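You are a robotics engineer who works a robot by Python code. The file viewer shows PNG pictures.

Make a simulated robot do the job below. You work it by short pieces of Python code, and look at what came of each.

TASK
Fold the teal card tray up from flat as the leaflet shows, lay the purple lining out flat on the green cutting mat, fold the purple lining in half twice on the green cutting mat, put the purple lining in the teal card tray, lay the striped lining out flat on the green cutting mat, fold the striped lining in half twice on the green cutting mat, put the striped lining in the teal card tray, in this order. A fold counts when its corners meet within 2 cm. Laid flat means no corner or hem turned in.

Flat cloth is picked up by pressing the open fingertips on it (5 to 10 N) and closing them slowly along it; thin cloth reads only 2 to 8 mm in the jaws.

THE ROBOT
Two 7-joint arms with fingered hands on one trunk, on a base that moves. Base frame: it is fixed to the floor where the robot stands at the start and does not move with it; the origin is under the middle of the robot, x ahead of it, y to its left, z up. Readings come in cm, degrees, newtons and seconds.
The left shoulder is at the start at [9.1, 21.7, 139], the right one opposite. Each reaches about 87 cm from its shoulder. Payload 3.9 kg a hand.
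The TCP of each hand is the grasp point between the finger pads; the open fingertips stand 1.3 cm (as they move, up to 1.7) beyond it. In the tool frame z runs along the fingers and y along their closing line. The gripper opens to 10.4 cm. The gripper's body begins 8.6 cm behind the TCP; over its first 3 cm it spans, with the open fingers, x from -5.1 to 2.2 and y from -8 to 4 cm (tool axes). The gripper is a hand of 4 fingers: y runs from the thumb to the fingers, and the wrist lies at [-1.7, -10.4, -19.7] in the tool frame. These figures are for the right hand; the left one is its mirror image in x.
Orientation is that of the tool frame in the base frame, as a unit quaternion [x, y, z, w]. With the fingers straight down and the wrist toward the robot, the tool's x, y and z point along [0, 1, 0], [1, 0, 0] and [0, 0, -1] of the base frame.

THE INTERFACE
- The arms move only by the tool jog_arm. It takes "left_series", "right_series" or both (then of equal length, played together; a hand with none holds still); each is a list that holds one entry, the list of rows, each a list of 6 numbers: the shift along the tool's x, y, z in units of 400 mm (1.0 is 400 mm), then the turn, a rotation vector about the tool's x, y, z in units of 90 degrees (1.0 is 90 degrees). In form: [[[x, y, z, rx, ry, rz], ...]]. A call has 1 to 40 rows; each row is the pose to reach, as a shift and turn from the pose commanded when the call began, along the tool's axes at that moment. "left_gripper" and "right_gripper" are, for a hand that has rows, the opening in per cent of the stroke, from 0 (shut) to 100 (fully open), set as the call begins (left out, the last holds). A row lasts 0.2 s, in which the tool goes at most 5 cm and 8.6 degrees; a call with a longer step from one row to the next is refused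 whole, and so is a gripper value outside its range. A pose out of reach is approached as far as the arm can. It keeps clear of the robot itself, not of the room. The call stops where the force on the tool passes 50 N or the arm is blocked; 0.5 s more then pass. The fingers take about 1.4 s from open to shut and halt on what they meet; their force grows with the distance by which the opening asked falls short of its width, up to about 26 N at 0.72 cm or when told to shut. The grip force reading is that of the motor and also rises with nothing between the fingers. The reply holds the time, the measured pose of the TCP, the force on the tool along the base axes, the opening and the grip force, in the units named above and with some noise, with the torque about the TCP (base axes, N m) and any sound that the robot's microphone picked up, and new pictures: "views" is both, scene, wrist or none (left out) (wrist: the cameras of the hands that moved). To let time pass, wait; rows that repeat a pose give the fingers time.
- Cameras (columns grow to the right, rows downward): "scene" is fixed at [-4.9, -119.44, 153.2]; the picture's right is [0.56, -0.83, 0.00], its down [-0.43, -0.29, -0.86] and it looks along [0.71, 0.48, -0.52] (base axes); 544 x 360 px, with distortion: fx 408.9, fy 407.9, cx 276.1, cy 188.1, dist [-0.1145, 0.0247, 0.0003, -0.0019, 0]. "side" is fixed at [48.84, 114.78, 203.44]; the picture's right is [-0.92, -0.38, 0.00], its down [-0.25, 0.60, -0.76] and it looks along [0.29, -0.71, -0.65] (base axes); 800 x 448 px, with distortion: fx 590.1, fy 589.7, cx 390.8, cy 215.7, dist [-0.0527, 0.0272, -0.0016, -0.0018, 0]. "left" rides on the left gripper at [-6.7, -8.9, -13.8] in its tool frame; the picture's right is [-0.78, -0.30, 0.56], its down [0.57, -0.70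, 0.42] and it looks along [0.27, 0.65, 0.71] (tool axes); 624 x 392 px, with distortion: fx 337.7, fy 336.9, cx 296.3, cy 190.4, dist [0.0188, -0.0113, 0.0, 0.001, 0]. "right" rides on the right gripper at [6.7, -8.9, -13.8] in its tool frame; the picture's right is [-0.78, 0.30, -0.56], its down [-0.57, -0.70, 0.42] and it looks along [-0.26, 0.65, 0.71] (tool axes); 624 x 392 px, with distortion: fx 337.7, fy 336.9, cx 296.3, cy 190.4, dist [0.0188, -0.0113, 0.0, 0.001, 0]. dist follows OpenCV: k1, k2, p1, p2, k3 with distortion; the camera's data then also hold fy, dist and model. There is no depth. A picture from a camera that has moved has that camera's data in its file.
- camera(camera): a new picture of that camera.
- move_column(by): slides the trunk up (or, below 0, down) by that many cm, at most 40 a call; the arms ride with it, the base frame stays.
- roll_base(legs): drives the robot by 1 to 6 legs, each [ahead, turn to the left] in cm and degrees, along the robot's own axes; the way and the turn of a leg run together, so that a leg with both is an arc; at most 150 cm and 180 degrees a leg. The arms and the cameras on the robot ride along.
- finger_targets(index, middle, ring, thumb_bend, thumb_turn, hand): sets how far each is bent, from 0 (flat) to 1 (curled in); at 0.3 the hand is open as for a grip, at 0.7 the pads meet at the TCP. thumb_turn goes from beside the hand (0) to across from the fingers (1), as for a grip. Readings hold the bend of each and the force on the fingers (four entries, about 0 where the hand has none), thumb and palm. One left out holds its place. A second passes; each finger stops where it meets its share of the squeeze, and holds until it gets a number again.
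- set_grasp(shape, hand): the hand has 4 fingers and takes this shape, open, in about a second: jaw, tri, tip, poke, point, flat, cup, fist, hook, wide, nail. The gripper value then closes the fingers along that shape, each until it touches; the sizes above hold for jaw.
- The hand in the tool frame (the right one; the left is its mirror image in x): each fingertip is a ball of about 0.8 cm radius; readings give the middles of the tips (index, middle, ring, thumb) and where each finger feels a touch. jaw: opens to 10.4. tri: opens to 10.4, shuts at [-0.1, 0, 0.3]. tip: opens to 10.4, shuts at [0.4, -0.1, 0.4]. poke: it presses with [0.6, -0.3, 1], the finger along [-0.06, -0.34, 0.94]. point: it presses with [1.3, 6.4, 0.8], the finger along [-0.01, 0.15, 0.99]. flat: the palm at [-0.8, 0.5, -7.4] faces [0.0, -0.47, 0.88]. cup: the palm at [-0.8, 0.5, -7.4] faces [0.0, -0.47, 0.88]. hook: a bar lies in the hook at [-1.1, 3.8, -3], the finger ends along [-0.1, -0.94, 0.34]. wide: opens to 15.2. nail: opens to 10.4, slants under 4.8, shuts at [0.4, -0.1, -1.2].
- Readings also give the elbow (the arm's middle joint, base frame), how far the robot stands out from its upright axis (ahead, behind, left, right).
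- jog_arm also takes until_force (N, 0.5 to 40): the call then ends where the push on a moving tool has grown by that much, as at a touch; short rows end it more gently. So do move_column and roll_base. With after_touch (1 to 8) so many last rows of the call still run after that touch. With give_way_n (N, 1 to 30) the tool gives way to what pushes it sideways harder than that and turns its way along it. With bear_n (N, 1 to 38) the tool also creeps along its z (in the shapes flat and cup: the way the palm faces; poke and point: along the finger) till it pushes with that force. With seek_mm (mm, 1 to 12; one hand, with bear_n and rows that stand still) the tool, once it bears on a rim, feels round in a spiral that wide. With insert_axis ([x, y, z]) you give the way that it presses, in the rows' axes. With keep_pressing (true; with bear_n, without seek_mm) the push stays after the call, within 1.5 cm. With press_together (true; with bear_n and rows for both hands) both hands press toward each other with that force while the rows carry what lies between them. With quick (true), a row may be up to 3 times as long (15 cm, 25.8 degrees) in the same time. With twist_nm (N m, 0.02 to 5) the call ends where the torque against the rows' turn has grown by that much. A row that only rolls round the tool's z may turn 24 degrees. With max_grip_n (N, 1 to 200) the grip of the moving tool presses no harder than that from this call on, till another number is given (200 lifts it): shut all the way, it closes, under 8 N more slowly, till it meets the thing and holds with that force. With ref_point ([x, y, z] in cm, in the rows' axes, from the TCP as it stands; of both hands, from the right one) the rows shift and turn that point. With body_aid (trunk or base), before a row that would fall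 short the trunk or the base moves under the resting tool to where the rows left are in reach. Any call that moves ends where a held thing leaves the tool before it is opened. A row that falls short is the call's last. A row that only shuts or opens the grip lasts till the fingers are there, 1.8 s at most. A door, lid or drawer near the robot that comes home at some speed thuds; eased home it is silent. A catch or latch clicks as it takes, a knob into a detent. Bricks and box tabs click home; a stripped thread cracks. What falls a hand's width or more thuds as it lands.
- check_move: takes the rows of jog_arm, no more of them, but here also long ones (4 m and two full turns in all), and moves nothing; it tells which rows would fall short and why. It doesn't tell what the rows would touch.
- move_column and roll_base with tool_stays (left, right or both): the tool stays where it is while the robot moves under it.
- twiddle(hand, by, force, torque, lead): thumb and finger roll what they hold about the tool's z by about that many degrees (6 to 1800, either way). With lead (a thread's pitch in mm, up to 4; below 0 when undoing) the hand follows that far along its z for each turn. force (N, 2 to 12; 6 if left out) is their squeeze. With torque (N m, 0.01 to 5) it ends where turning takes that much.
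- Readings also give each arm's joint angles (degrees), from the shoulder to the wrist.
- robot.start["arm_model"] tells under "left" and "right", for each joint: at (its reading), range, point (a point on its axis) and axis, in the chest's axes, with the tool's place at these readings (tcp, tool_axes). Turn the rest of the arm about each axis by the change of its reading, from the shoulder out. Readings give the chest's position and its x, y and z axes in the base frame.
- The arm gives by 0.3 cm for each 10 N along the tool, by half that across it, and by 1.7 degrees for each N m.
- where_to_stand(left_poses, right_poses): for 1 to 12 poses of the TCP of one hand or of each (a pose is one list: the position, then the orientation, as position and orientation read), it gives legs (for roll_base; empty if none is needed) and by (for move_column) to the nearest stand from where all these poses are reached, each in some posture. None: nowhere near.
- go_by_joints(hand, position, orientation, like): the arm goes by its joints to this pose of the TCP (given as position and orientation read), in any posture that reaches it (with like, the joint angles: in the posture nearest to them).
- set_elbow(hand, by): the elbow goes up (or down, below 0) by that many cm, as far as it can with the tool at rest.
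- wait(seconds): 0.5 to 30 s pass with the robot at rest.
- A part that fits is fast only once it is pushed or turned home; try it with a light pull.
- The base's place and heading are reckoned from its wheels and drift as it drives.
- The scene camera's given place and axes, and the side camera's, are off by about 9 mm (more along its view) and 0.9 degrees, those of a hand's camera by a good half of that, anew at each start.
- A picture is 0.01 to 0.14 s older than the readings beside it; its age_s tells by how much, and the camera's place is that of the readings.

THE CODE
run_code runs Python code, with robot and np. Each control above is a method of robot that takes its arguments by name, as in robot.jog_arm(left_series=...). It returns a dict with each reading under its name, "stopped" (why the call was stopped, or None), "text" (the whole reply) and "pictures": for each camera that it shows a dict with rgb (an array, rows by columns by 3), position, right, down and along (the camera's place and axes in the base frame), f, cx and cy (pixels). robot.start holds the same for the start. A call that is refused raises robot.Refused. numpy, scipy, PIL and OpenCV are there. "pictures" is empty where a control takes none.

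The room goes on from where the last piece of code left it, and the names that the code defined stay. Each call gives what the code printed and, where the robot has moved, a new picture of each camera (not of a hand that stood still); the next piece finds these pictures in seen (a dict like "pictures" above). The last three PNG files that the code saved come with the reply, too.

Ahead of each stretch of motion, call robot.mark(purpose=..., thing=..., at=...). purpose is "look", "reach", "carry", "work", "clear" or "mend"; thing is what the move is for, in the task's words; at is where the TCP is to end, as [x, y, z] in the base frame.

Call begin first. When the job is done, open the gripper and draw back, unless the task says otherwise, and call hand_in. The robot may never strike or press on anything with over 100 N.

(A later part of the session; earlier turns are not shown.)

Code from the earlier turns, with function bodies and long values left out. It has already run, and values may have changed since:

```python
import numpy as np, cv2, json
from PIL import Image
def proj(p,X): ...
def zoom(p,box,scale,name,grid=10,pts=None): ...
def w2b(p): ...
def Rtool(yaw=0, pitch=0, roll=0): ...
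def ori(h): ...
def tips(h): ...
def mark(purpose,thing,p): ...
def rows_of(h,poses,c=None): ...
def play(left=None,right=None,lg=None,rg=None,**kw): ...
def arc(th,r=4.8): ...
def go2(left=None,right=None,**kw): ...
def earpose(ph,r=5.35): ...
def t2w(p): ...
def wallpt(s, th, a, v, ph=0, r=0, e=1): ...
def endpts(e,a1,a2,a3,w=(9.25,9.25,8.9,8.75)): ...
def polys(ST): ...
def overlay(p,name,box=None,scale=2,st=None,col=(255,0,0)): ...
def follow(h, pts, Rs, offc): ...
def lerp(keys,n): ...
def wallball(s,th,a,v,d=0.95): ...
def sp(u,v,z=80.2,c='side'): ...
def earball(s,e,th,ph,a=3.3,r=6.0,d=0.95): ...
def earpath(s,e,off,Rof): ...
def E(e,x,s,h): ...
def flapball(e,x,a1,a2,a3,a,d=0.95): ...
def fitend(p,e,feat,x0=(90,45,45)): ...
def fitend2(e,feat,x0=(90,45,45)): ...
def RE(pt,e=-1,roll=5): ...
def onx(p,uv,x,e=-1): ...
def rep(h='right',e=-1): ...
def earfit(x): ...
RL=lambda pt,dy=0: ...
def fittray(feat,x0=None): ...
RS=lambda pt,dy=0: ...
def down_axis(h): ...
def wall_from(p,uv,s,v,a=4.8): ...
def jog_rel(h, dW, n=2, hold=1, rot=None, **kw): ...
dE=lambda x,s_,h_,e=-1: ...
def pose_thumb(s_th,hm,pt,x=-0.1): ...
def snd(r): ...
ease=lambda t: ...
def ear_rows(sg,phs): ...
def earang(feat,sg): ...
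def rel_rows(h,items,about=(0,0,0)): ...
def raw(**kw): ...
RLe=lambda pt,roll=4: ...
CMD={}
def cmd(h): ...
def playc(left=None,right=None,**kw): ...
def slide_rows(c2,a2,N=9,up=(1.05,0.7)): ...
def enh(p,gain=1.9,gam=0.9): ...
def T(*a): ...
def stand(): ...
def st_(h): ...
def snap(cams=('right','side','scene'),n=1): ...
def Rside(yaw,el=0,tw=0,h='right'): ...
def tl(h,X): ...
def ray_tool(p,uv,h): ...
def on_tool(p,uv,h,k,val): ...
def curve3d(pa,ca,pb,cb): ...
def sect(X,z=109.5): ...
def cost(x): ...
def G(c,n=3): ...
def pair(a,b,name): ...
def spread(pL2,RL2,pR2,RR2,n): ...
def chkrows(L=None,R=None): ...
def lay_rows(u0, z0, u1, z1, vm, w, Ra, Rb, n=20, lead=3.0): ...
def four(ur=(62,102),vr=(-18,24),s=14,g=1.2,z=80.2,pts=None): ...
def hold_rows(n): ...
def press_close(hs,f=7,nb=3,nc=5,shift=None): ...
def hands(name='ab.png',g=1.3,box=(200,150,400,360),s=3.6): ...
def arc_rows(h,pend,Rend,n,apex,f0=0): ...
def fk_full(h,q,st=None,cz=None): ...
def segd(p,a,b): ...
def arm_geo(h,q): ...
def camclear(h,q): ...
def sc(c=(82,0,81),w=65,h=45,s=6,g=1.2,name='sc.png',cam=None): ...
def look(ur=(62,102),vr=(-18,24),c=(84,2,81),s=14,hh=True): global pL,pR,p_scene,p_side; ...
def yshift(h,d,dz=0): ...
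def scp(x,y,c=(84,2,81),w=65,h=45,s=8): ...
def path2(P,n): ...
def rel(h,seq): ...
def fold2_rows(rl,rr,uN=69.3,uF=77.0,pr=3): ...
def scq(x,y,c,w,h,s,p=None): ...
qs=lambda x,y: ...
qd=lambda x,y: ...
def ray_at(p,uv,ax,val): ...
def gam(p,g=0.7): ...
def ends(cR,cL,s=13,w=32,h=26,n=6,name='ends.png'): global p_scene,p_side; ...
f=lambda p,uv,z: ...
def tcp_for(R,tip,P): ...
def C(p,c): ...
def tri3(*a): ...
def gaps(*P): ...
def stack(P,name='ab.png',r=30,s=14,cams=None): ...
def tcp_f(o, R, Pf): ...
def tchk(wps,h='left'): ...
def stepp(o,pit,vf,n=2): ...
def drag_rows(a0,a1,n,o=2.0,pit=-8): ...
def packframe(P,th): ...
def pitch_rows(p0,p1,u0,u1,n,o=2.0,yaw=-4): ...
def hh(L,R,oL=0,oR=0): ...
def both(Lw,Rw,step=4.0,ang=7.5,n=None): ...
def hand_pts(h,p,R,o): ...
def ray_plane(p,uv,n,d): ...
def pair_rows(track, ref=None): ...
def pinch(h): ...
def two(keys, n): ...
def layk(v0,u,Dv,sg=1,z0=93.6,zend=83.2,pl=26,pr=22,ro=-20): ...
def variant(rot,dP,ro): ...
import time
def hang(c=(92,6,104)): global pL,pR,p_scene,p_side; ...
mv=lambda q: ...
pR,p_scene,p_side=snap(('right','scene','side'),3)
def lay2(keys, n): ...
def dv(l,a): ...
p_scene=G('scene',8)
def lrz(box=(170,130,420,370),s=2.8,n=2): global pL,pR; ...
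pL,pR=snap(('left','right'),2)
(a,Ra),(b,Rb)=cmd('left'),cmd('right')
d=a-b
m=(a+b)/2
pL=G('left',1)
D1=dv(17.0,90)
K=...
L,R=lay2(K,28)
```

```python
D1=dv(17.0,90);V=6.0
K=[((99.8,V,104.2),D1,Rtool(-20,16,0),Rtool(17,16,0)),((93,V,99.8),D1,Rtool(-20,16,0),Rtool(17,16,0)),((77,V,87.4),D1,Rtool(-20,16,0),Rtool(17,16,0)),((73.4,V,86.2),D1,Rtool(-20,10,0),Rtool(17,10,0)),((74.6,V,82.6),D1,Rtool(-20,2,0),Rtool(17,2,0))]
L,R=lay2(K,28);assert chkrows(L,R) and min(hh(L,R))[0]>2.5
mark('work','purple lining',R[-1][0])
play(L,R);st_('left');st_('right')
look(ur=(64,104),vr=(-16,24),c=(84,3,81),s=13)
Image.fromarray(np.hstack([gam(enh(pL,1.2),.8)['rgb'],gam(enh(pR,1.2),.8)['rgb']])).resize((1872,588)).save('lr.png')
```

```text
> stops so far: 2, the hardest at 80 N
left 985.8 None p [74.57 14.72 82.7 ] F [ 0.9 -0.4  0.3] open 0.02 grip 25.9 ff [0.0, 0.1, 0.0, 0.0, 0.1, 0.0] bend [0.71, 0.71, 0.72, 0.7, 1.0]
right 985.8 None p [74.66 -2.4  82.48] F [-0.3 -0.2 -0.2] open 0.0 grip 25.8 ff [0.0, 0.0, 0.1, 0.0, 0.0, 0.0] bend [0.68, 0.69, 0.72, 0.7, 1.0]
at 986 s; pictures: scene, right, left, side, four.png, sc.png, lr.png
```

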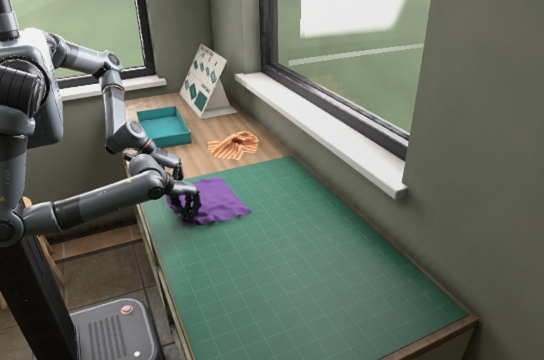

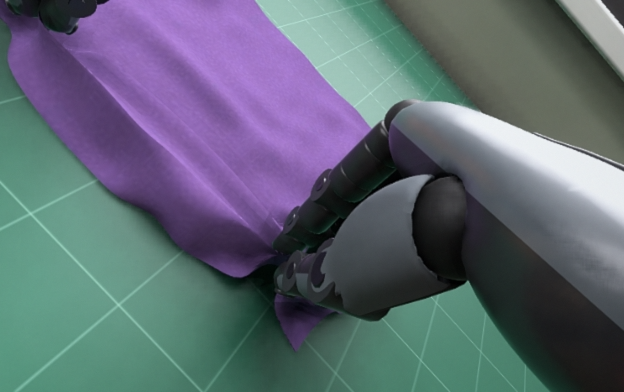

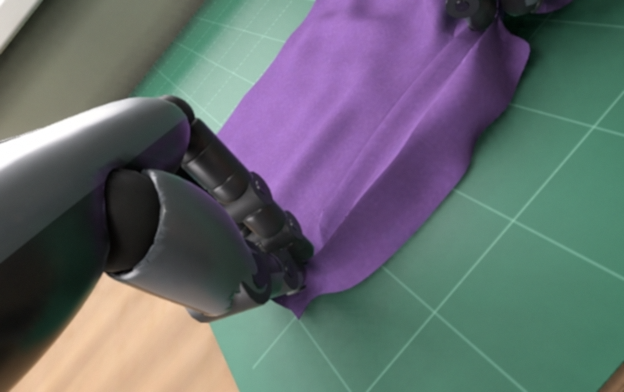

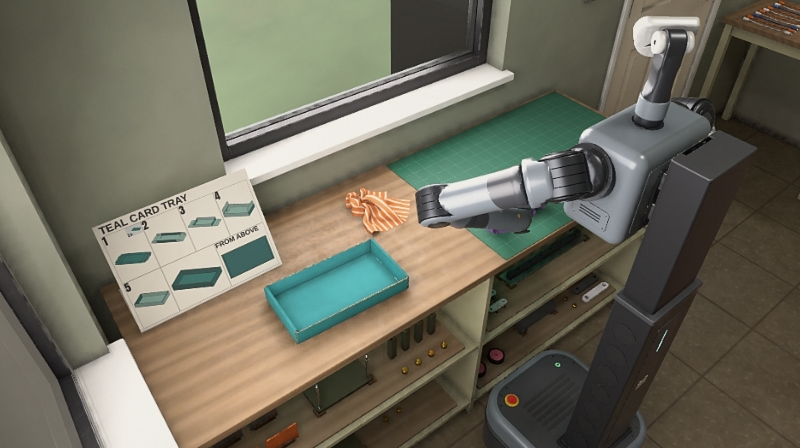

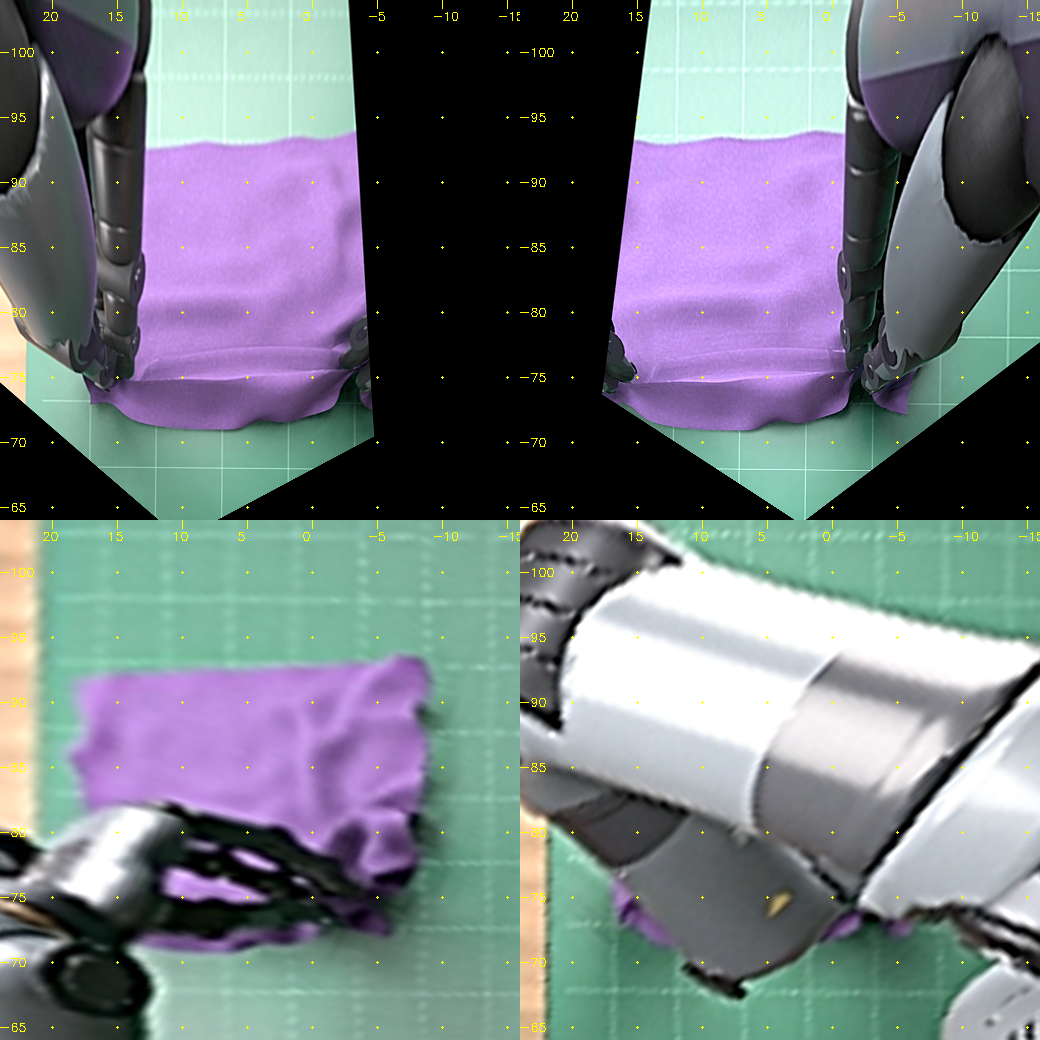

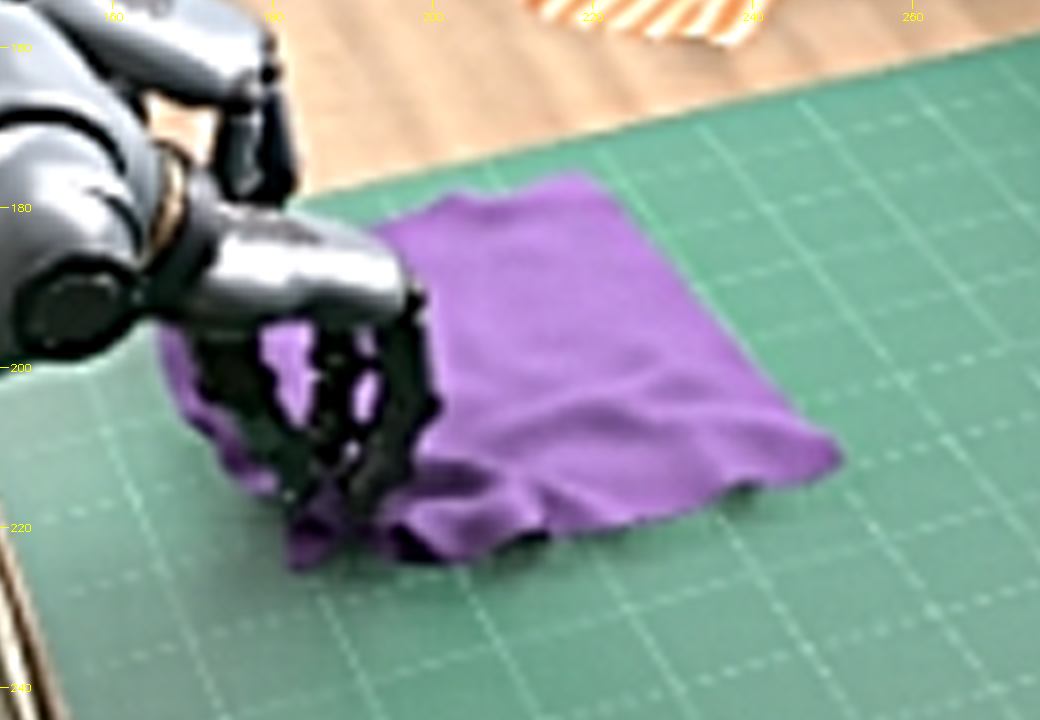

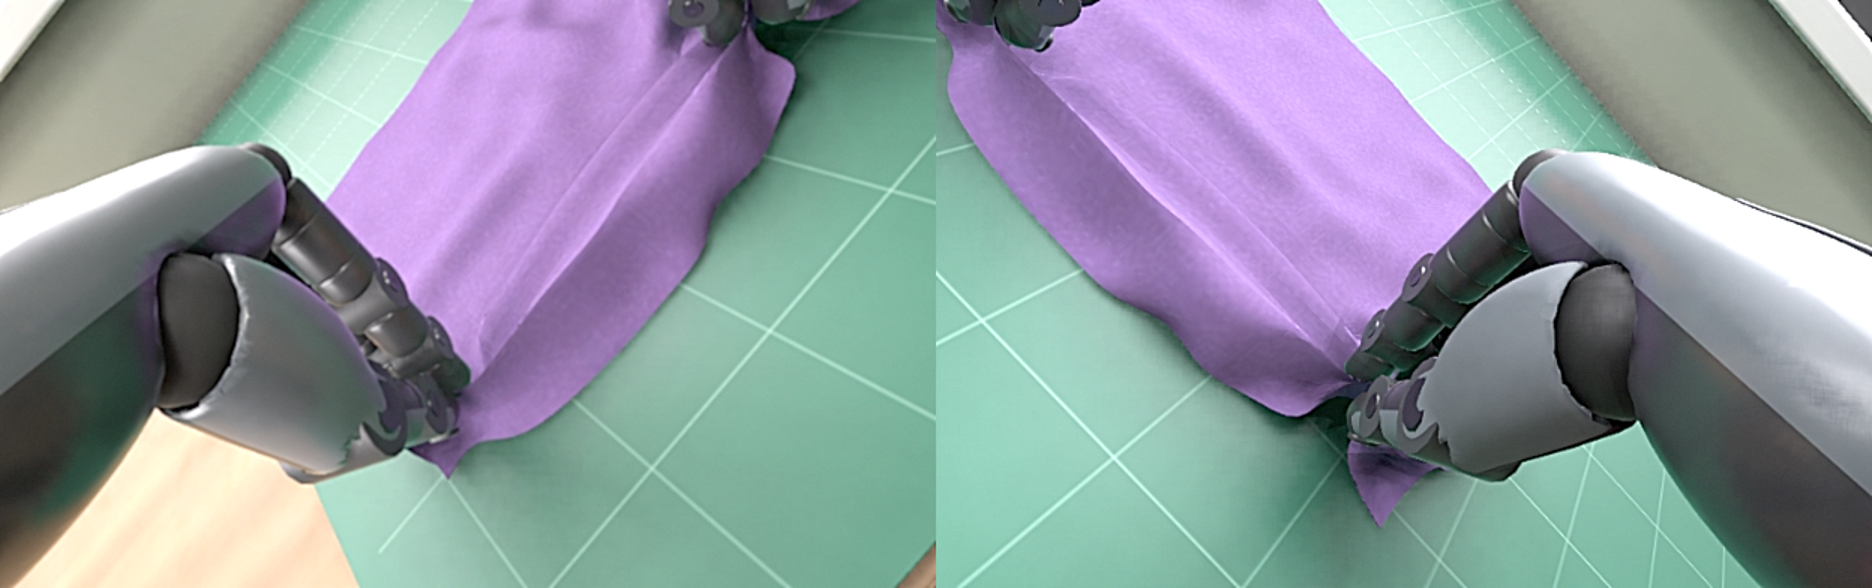

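```python
(a,Ra),(b,Rb)=cmd('left'),cmd('right')
mark('work','purple lining',(73.5,-3.2,81.9))
# down to a light touch, then open while easing back so the fingers stay put and the thumbs draw the margin out
a1=np.array([a[0],a[1],81.85]);b1=np.array([b[0],b[1],81.85])
play([(a1,Ra)],[(b1,Rb)])
L=[(a1+np.array([-1.6,0.7,0])*k/4,Ra) for k in range(1,5)];R=[(b1+np.array([-1.6,-0.8,0])*k/4,Rb) for k in range(1,5)]
play(L,R,40,40);st_('left');st_('right')
mark('clear','purple lining',(75,-6,92))
L,R=both([(L[-1][0]+[0,0.3,3],Ra),((76,17,93),Rtool(-12,0,0))],[(R[-1][0]+[0,-0.3,3],Rb),((76,-8,93),Rtool(10,0,0))],3,7);assert chkrows(L,R)
play(L,R)
look(ur=(64,104),vr=(-16,24),c=(84,3,81),s=13)
Image.fromarray(np.hstack([gam(enh(pL,1.2),.8)['rgb'],gam(enh(pR,1.2),.8)['rgb']])).resize((1872,588)).save('lr.png')
```

```text
> stops so far: 2, the hardest at 80 N
  > stops so far: 2, the hardest at 80 N
left 988.1 None p [72.76 15.5  81.72] F [ 0.  -0.4  0.1] open 4.0 grip 0.0 ff [0.1, 0.0, 0.1, 0.0, 0.6, 0.0] bend [0.54, 0.54, 0.54, 0.55, 1.0]
right 988.1 None p [73.   -3.   82.01] F [0.4 0.  0.6] open 4.13 grip 0.0 ff [0.0, 0.1, 0.0, 0.0, 0.1, 0.0] bend [0.54, 0.54, 0.54, 0.53, 1.0]
  > stops so far: 2, the hardest at 80 N
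at 990 s; pictures: scene, right, left, side, four.png, sc.png, lr.png
```

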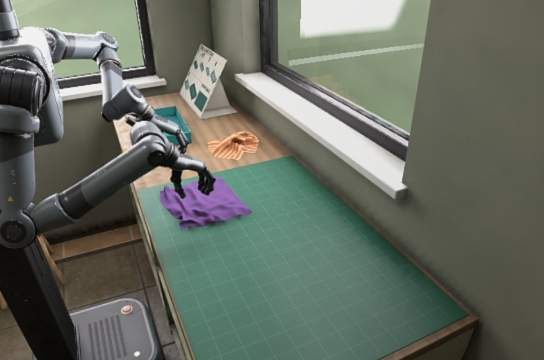

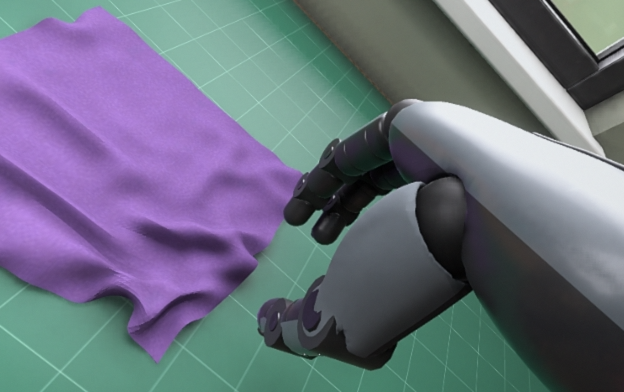

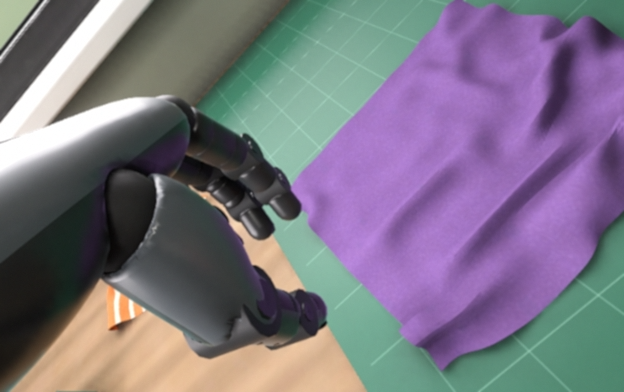

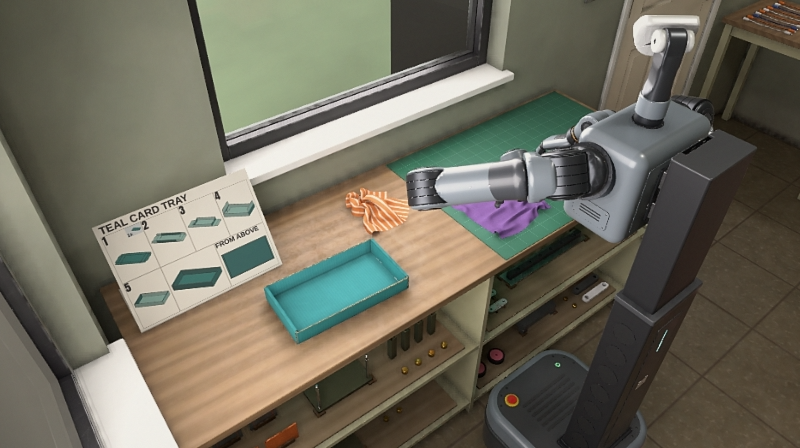

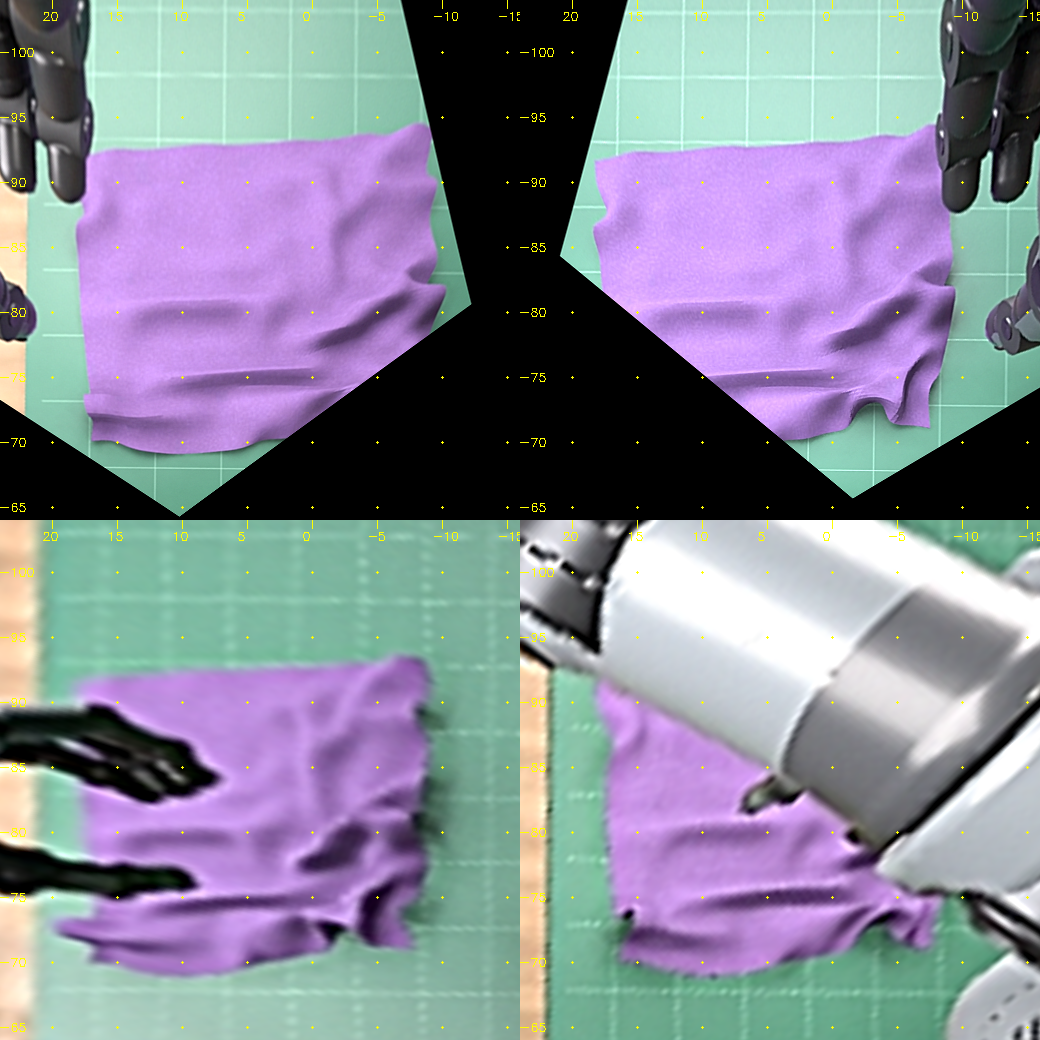

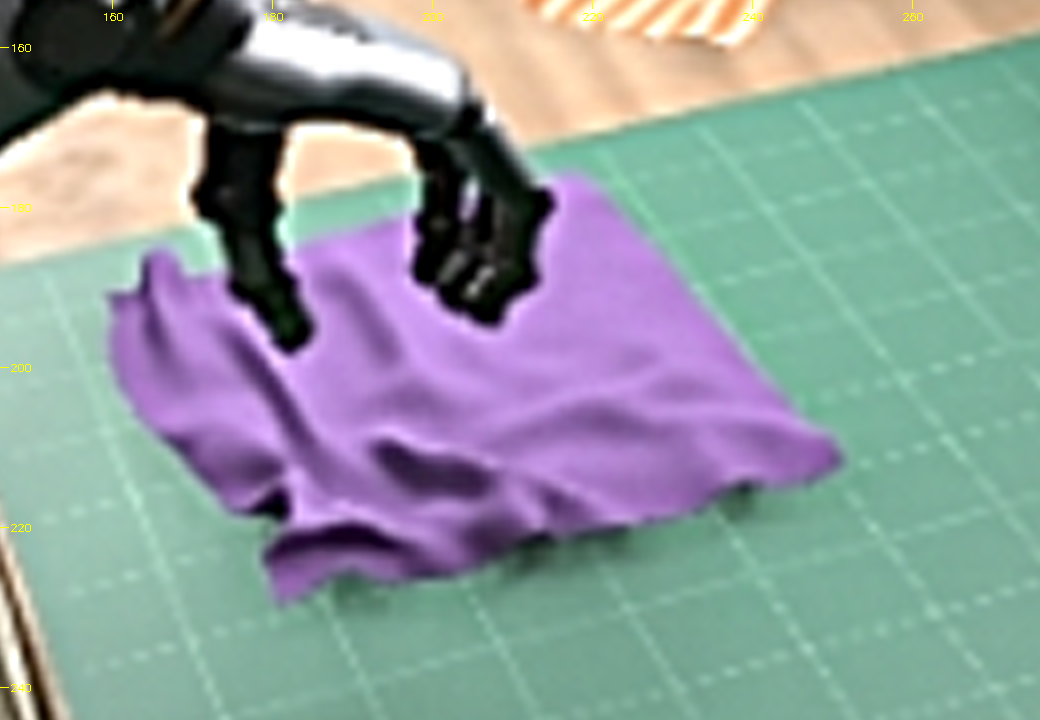

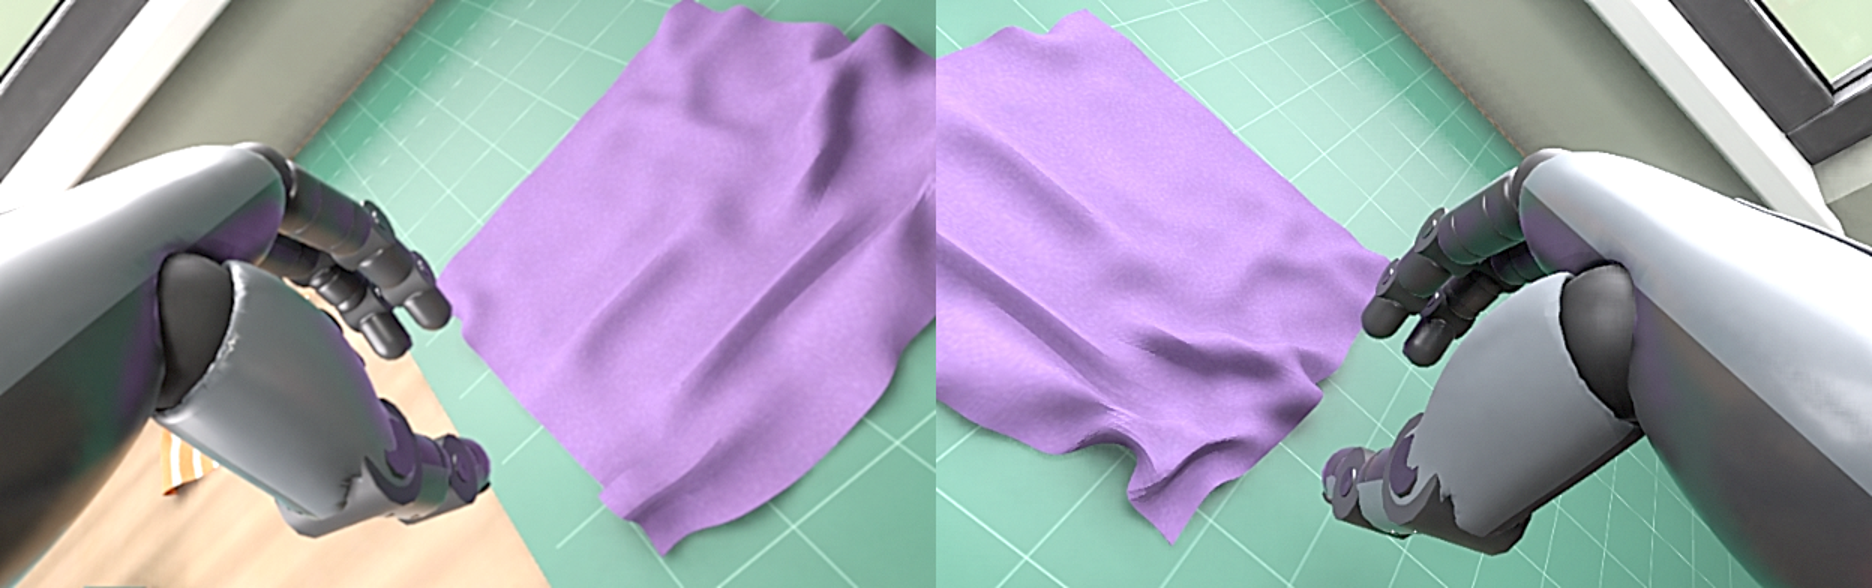

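```python
print(T((pL,(444,369)),(p_side,tuple(np.ravel(proj(p_side,w2b([70.2,16.6,80.4])))))),ray_at(pL,(444,369),2,80.4),ray_at(pR,(157,363),2,80.4))
RLg,RRg=Rtool(-8,0.6,0),Rtool(8,0.6,0)
PL=np.array([70.9,16.0,81.7])+dv(3.15,-8);PR=np.array([72.1,-6.6,81.7])+dv(3.15,8)
mark('work','purple lining',PR)
L,R=both([(PL+[0,0,3],RLg),(PL+[0,0,0.5],RLg)],[(PR+[0,0,3],RRg),(PR+[0,0,0.5],RRg)],2.5,7);assert chkrows(L,R) and min(hh(L,R,4.7,4.7))[0]>2.5
play(L,R,45,45);st_('left');st_('right');print(np.round(tips('left'),2),np.round(tips('right'),2))
lrz()
```

```text
(array([70.1, 16.7, 80.6]), array([[-0.5, -0.3],
       [ 0.1,  0. ]])) [70.1 16.7 80.4] [71.1 -7.5 80.4]
  > stops so far: 2, the hardest at 80 N
left 991.7 None p [73.94 15.52 82.08] F [-0.  -0.1  0.3] open 4.62 grip 0.0 ff [0.1, 0.1, 0.0, 0.0, 0.0, 0.1] bend [0.52, 0.52, 0.52, 0.53, 1.0]
right 991.7 None p [75.1  -6.29 82.49] F [-0.2 -0.1  0. ] open 4.6 grip 0.0 ff [0.0, 0.1, 0.0, 0.0, 0.0, 0.0] bend [0.52, 0.52, 0.53, 0.52, 1.0]
[[76.91 14.16 81.7 ]
 [77.18 16.2  81.76]
 [77.45 18.26 82.07]
 [70.72 15.99 81.75]] [[78.04 -4.86 82.13]
 [78.34 -6.95 82.1 ]
 [78.6  -9.03 82.53]
 [71.97 -6.75 82.23]]
at 992 s; pictures: scene, right, left, side, lr.png
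```

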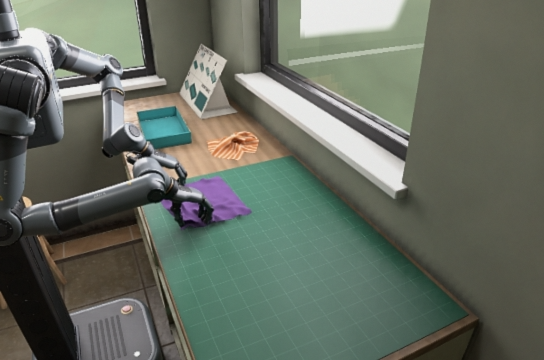

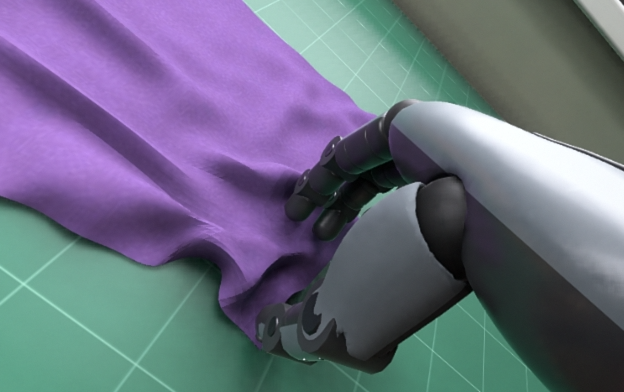

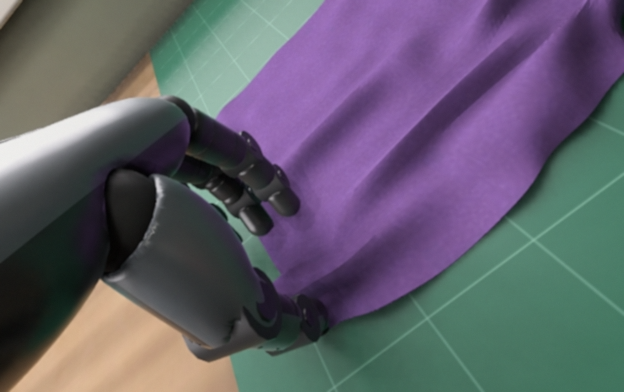

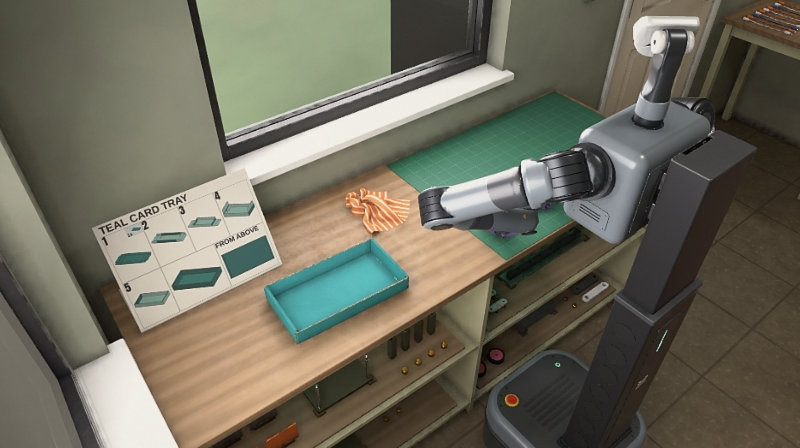

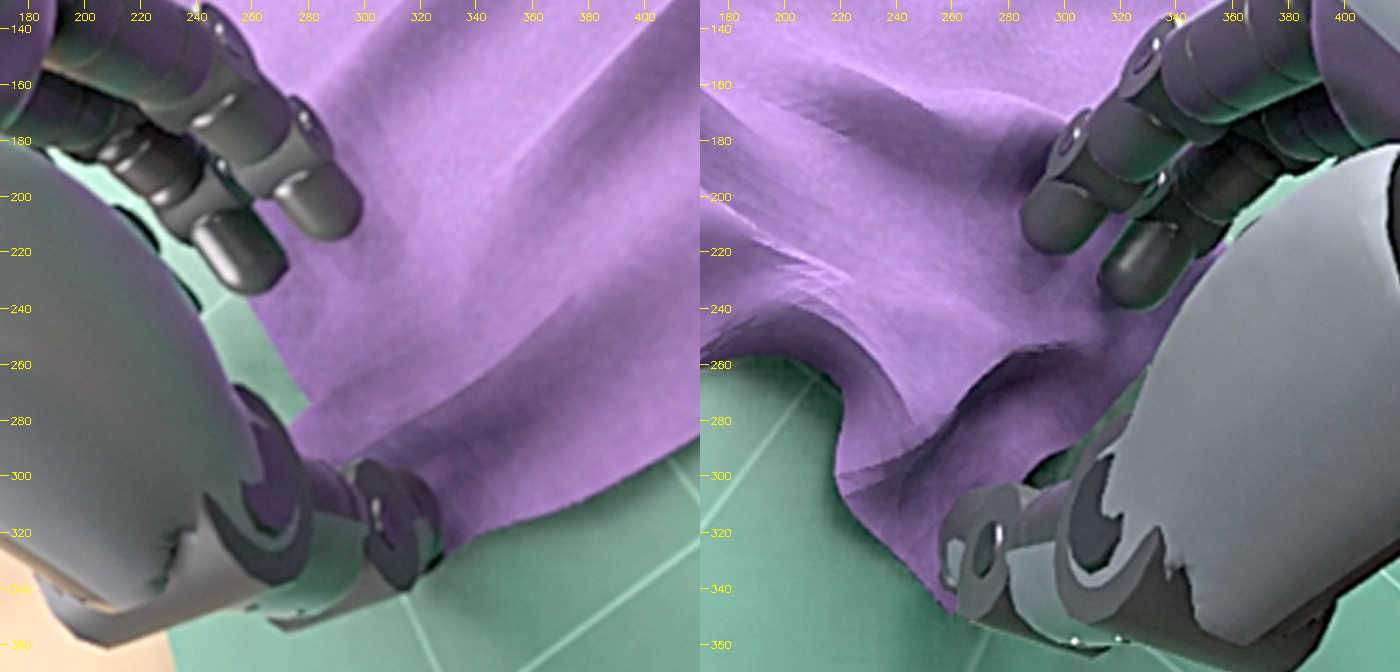

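```python
def trow(h,dW,n,hold=0,rx=0):
    t=ori(h).inv().apply(np.array(dW,float))/40
    rows=[[*(t*k/n).tolist(),rx/90*k/n,0,0] for k in range(1,n+1)]
    return [rows+[rows[-1]]*hold]
raw(left_series=trow('left',(0,0,-0.25),1,3,-0.4),right_series=trow('right',(0,0,-0.5),1,3,-1.3),bear_n=6);st_('left');st_('right')
print(np.round(tips('left')[:,2],2),np.round(tips('right')[:,2],2))
raw(left_series=trow('left',(-1.5,1.0,0),5),right_series=trow('right',(-1.2,-2.8,0),5),left_gripper=75.,right_gripper=72.,bear_n=6);st_('left');st_('right')
CMD['left']=CMD['right']=None
(a,Ra),(b,Rb)=cmd('left'),cmd('right')
mark('reach','purple lining',(81,-7,81.7))
L,R=both([(a+[0,0,2.5],Ra),((76,18,92),Rtool(-10,0,0))],[(b+[0,0,2.5],Rb),((76,-10,92),Rtool(10,0,0))],3,7);assert chkrows(L,R)
play(L,R)
look(ur=(64,104),vr=(-16,24),c=(84,3,81),s=13)
```

```text
> stops so far: 2, the hardest at 80 N
left 992.7 None p [73.99 15.53 81.44] F [0.3 0.3 6. ] open 4.68 grip 0.0 ff [0.1, 0.1, 0.1, 0.1, 2.5, 0.1] bend [0.52, 0.52, 0.52, 0.52, 1.0]
right 992.7 None p [75.19 -6.17 81.71] F [-0.5  0.3  8.2] open 4.67 grip 0.0 ff [0.0, 0.1, 0.0, 0.0, 1.3, 0.0] bend [0.52, 0.52, 0.53, 0.52, 1.0]
[81.04 81.1  81.42 81.16] [81.42 81.4  81.84 81.34]
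  > stops so far: 2, the hardest at 80 N
left 994.3 None p [72.44 16.47 81.6 ] F [-0.8 -1.2  6.3] open 8.09 grip 1.7 ff [0.1, 0.0, 0.1, 0.1, 3.5, 0.1] bend [0.4, 0.38, 0.4, 0.39, 0.98]
right 994.3 None p [73.85 -9.01 81.65] F [-1.5  0.2  9.3] open 6.38 grip 3.6 ff [0.0, 0.0, 0.0, 0.1, 0.6, 0.0] bend [0.47, 0.46, 0.47, 0.45, 0.99]
  > stops so far: 2, the hardest at 80 N
  > stopped in row 3 (left hand): the held thing left the tool; the commanded pose is now the measured one
at 995 s; pictures: scene, right, left, side, four.png, sc.png
```

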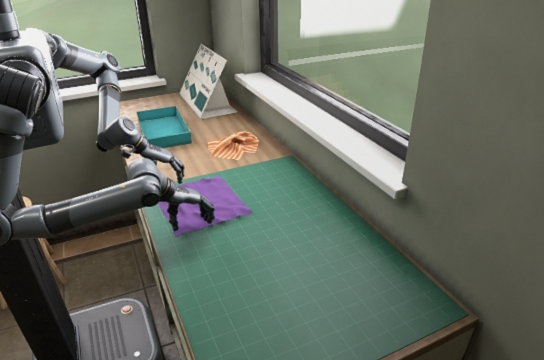

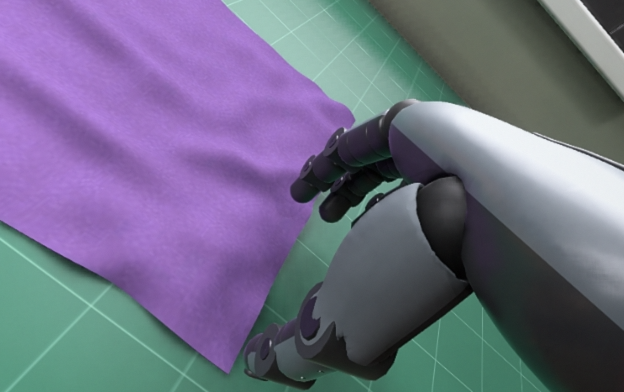

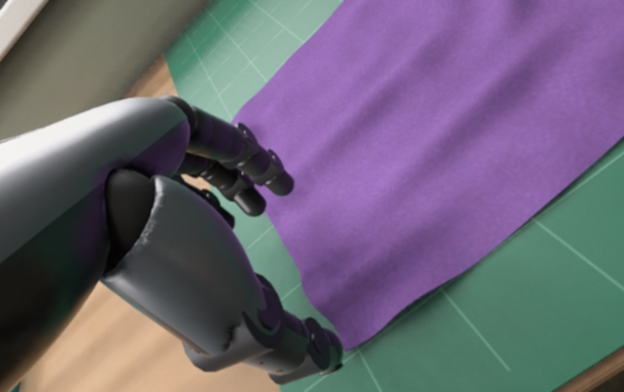

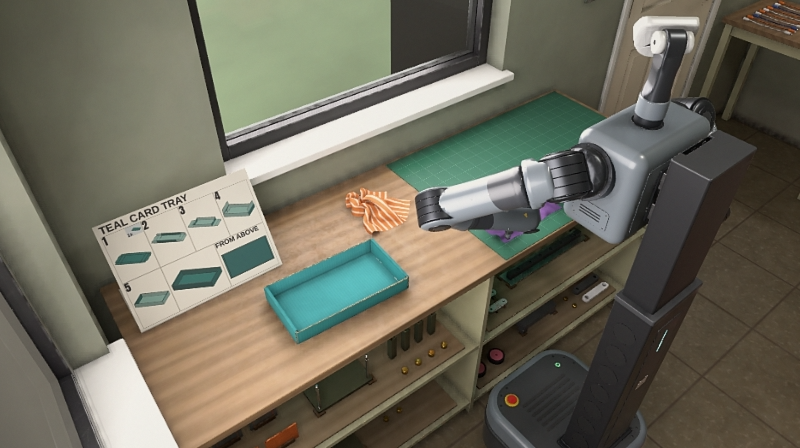

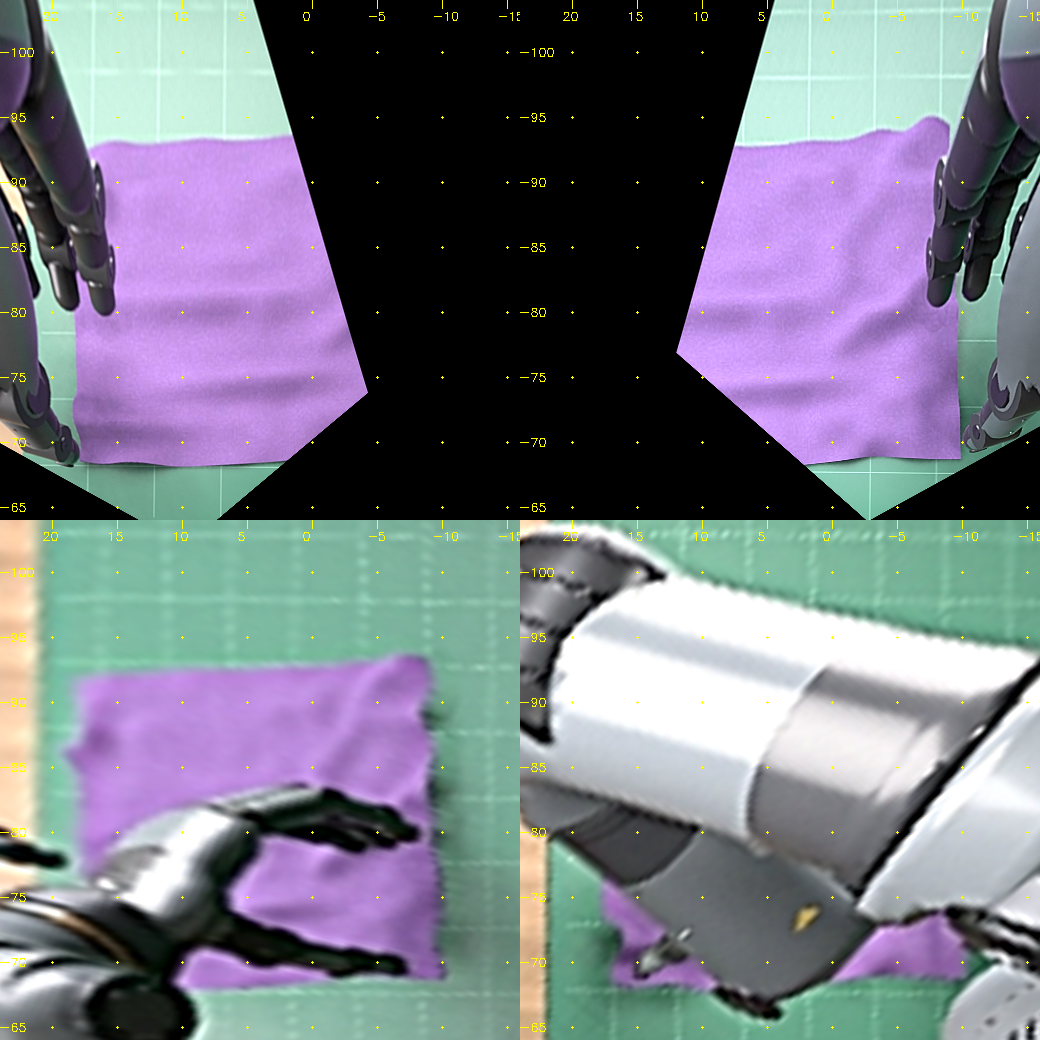

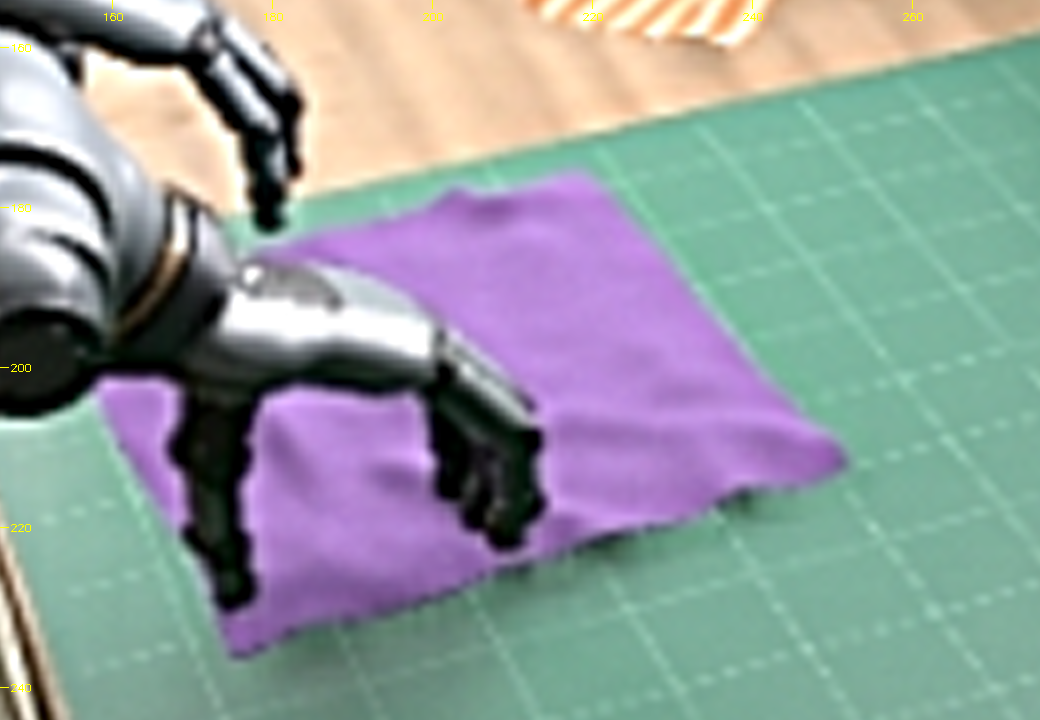

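```python
CMD['left']=CMD['right']=None
print(cmd('left')[0],cmd('right')[0])
for u0 in (61.5,):
  for pit,ro,yw in [(60,30,0),(70,30,0),(55,25,10),(50,35,0),(80,30,0)]:
    pl_,pr_=np.array([u0,16.7,81.3]),np.array([u0,7.3,81.3]);Rl_,Rr_=Rtool(-yw,pit,-ro),Rtool(yw,pit,ro)
    L,R=both([((66,24,92),Rtool(-yw,30,-ro)),(pl_+[-5,2,3],Rl_),(pl_,Rl_)],[((66,0,92),Rtool(yw,30,ro)),(pr_+[-5,-2,3],Rr_),(pr_,Rr_)])
    t=robot.check_move(left_series=[rows_of('left',L)],right_series=[rows_of('right',R)])['text']
    print(pit,ro,yw,min(hh(L,R,4,4)),[l[:230] for l in t.split('\n') if 'short' in l])
```

```text
[72.69257796 16.70933898 83.91      ] [73.97891699 -9.1183793  83.92      ]
60 30 0 (5.6, 38, 38) ["right hand would fall short: row 9 (row 9: the arm would meet the robot's body; short by 0.7 cm and 2.0 degrees; another posture of the arm reaches the last pose; with body_aid the robot looks for a place from which the rows are i"]
70 30 0 (5.6, 38, 38) ["right hand would fall short: row 11 (row 11: the arm would meet the robot's body; short by 1.2 cm and 4.0 degrees; another posture of the arm reaches the last pose; with body_aid the robot looks for a place from which the rows are"]
55 25 10 (5.2, 0, 0) []
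50 35 0 (5.8, 0, 0) []
80 30 0 (5.6, 38, 38) []
at 995 s; pictures: scene, side
```

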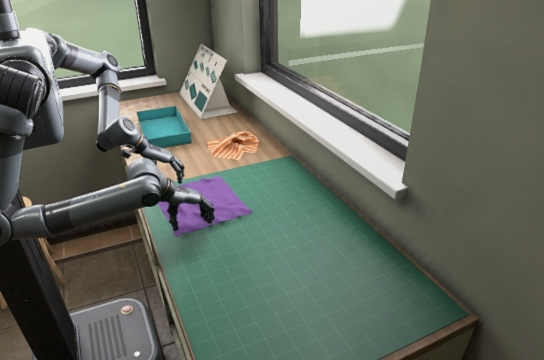

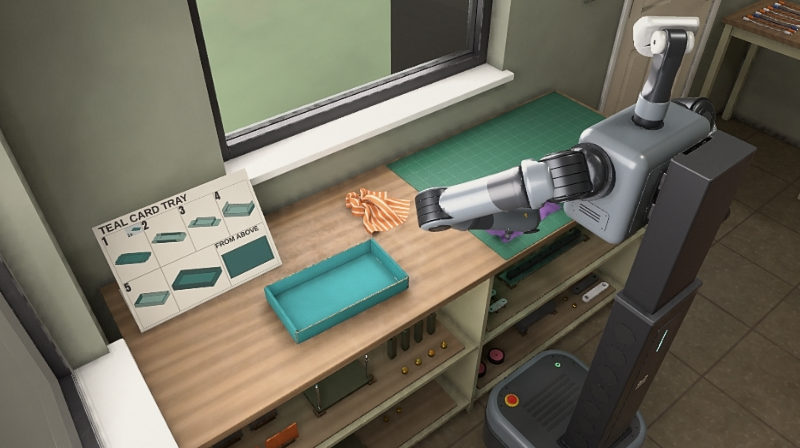

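```python
zoom(gam(enh(pR,1.3),0.8),(280,60,400,160),8,'a.png',10)
print('B',ray_at(pL,(345,350),2,80.5),'C',ray_at(pR,(229,374),2,80.4),'D',T((pR,(353,120)),(p_scene,(251.5,211.5))),'A',ray_at(p_scene,(218.5,176),2,80.4))
for uv in [(260,92),(300,45),(335,8)]: print('far hem L',ray_at(pL,uv,2,80.4))
for uv in [(225,5),(260,38),(300,72)]: print('far hem R',ray_at(pR,uv,2,80.4))
for uv in [(450,283),(540,213),(615,143)]: print('near hem L',ray_at(pL,uv,2,80.4))
for uv in [(10,226),(100,277),(170,329)]: print('near hem R',ray_at(pR,uv,2,80.4))
for uv in [(272,220),(300,275)]: print('left hem',ray_at(pL,uv,2,80.4))
for uv in [(305,222),(270,295)]: print('right hem',ray_at(pR,uv,2,80.4))
```

```text
B [68.5 17.8 80.5] C [68.7 -9.9 80.4] D (array([93.3, -8.7, 80.6]), array([[-0.2,  0.5],
       [ 0. , -0.2]])) A [91.5 17.3 80.4]
far hem L [92.3 13.  80.4]
far hem L [93.2  7.3 80.4]
far hem L [93.4  2.7 80.4]
far hem R [92.4  6.8 80.4]
far hem R [92.6  2.8 80.4]
far hem R [93.2 -1.9 80.4]
near hem L [68.  11.6 80.4]
near hem L [68.1  6.7 80.4]
near hem L [68.5  2.5 80.4]
near hem R [68.3  1.7 80.4]
near hem R [68.7 -2.4 80.4]
near hem R [68.7 -6.3 80.4]
left hem [78.7 18.1 80.4]
left hem [73.7 18.1 80.4]
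right hem [79.3 -9.5 80.4]
right hem [73.3 -9.8 80.4]
at 995 s; pictures: a.png
```

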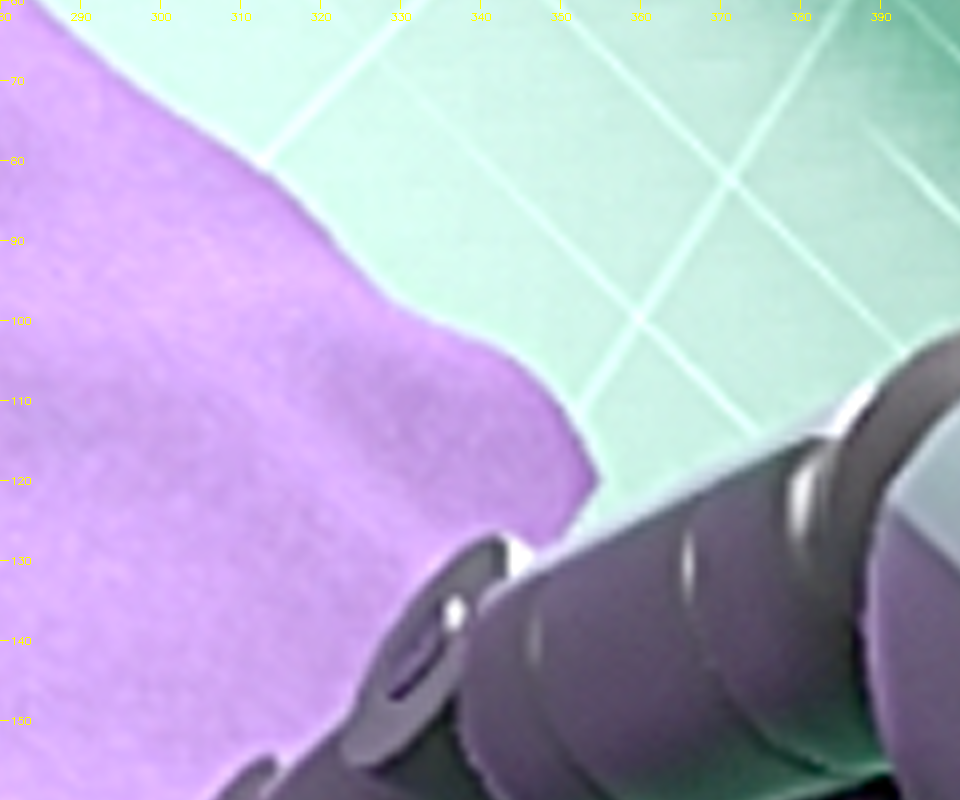

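```python
RLg,RRg=Rtool(2,0.8,0),Rtool(2,1.5,0)
PL=np.array([81.3,15.8,81.7]);PR=np.array([82.1,-7.1,81.7])
mark('reach','purple lining',PR)
L,R=both([((78,16.2,84.6),Rtool(-2,0.8,0)),(PL+[0,0,2],RLg),(PL+[0,0,0.45],RLg)],[((79,-7.8,84.6),Rtool(4,1,0)),(PR+[0,0,2],RRg),(PR+[0,0,0.45],RRg)],2,7);print(min(hh(L,R,5,5)));assert chkrows(L,R) and min(hh(L,R,5,5))[0]>2
play(L,R,48,48);st_('left');st_('right');print(np.round(tips('left'),2),np.round(tips('right'),2))
look(ur=(64,104),vr=(-16,24),c=(84,3,81),s=13)
```

```text
(3.1, 39, 39)
right hand would fall short: row 4, 5, 6 (row 4: joint 5, 7 at its end (1 is at the shoulder); short by 1.7 cm and 2.0 degrees; another posture of the arm reaches the last pose; with body_aid the robot looks for a place from which the rows are in reach)
left fingertips at the last pose, as now bent (base frame): [[81.8, -30.3, 81.9], [82.9, -28.4, 81.9], [84.0, -26.4, 82.3], [74.1, -25.0, 81.9]]
right fingertips at the last pose, as now bent (base frame): [[71.9, -48.5, 81.8], [70.9, -50.4, 81.8], [69.8, -52.4, 82.2], [63.4, -45.2, 81.7]]
Traceback (most recent call last):
  File "code384", line 5, in <module>
    L,R=both([((78,16.2,84.6),Rtool(-2,0.8,0)),(PL+[0,0,2],RLg),(PL+[0,0,0.45],RLg)],[((79,-7.8,84.6),Rtool(4,1,0)),(PR+[0,0,2],RRg),(PR+[0,0,0.45],RRg)],2,7);print(min(hh(L,R,5,5)));assert chkrows(L,R) and min(hh(L,R,5,5))[0]>2
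                                                                                                                                                                                              ^^^^^^^^^^^^^^^^^^^^^^^^^^^^^^^^^^^^^^
AssertionError
at 995 s; pictures: scene, side
```

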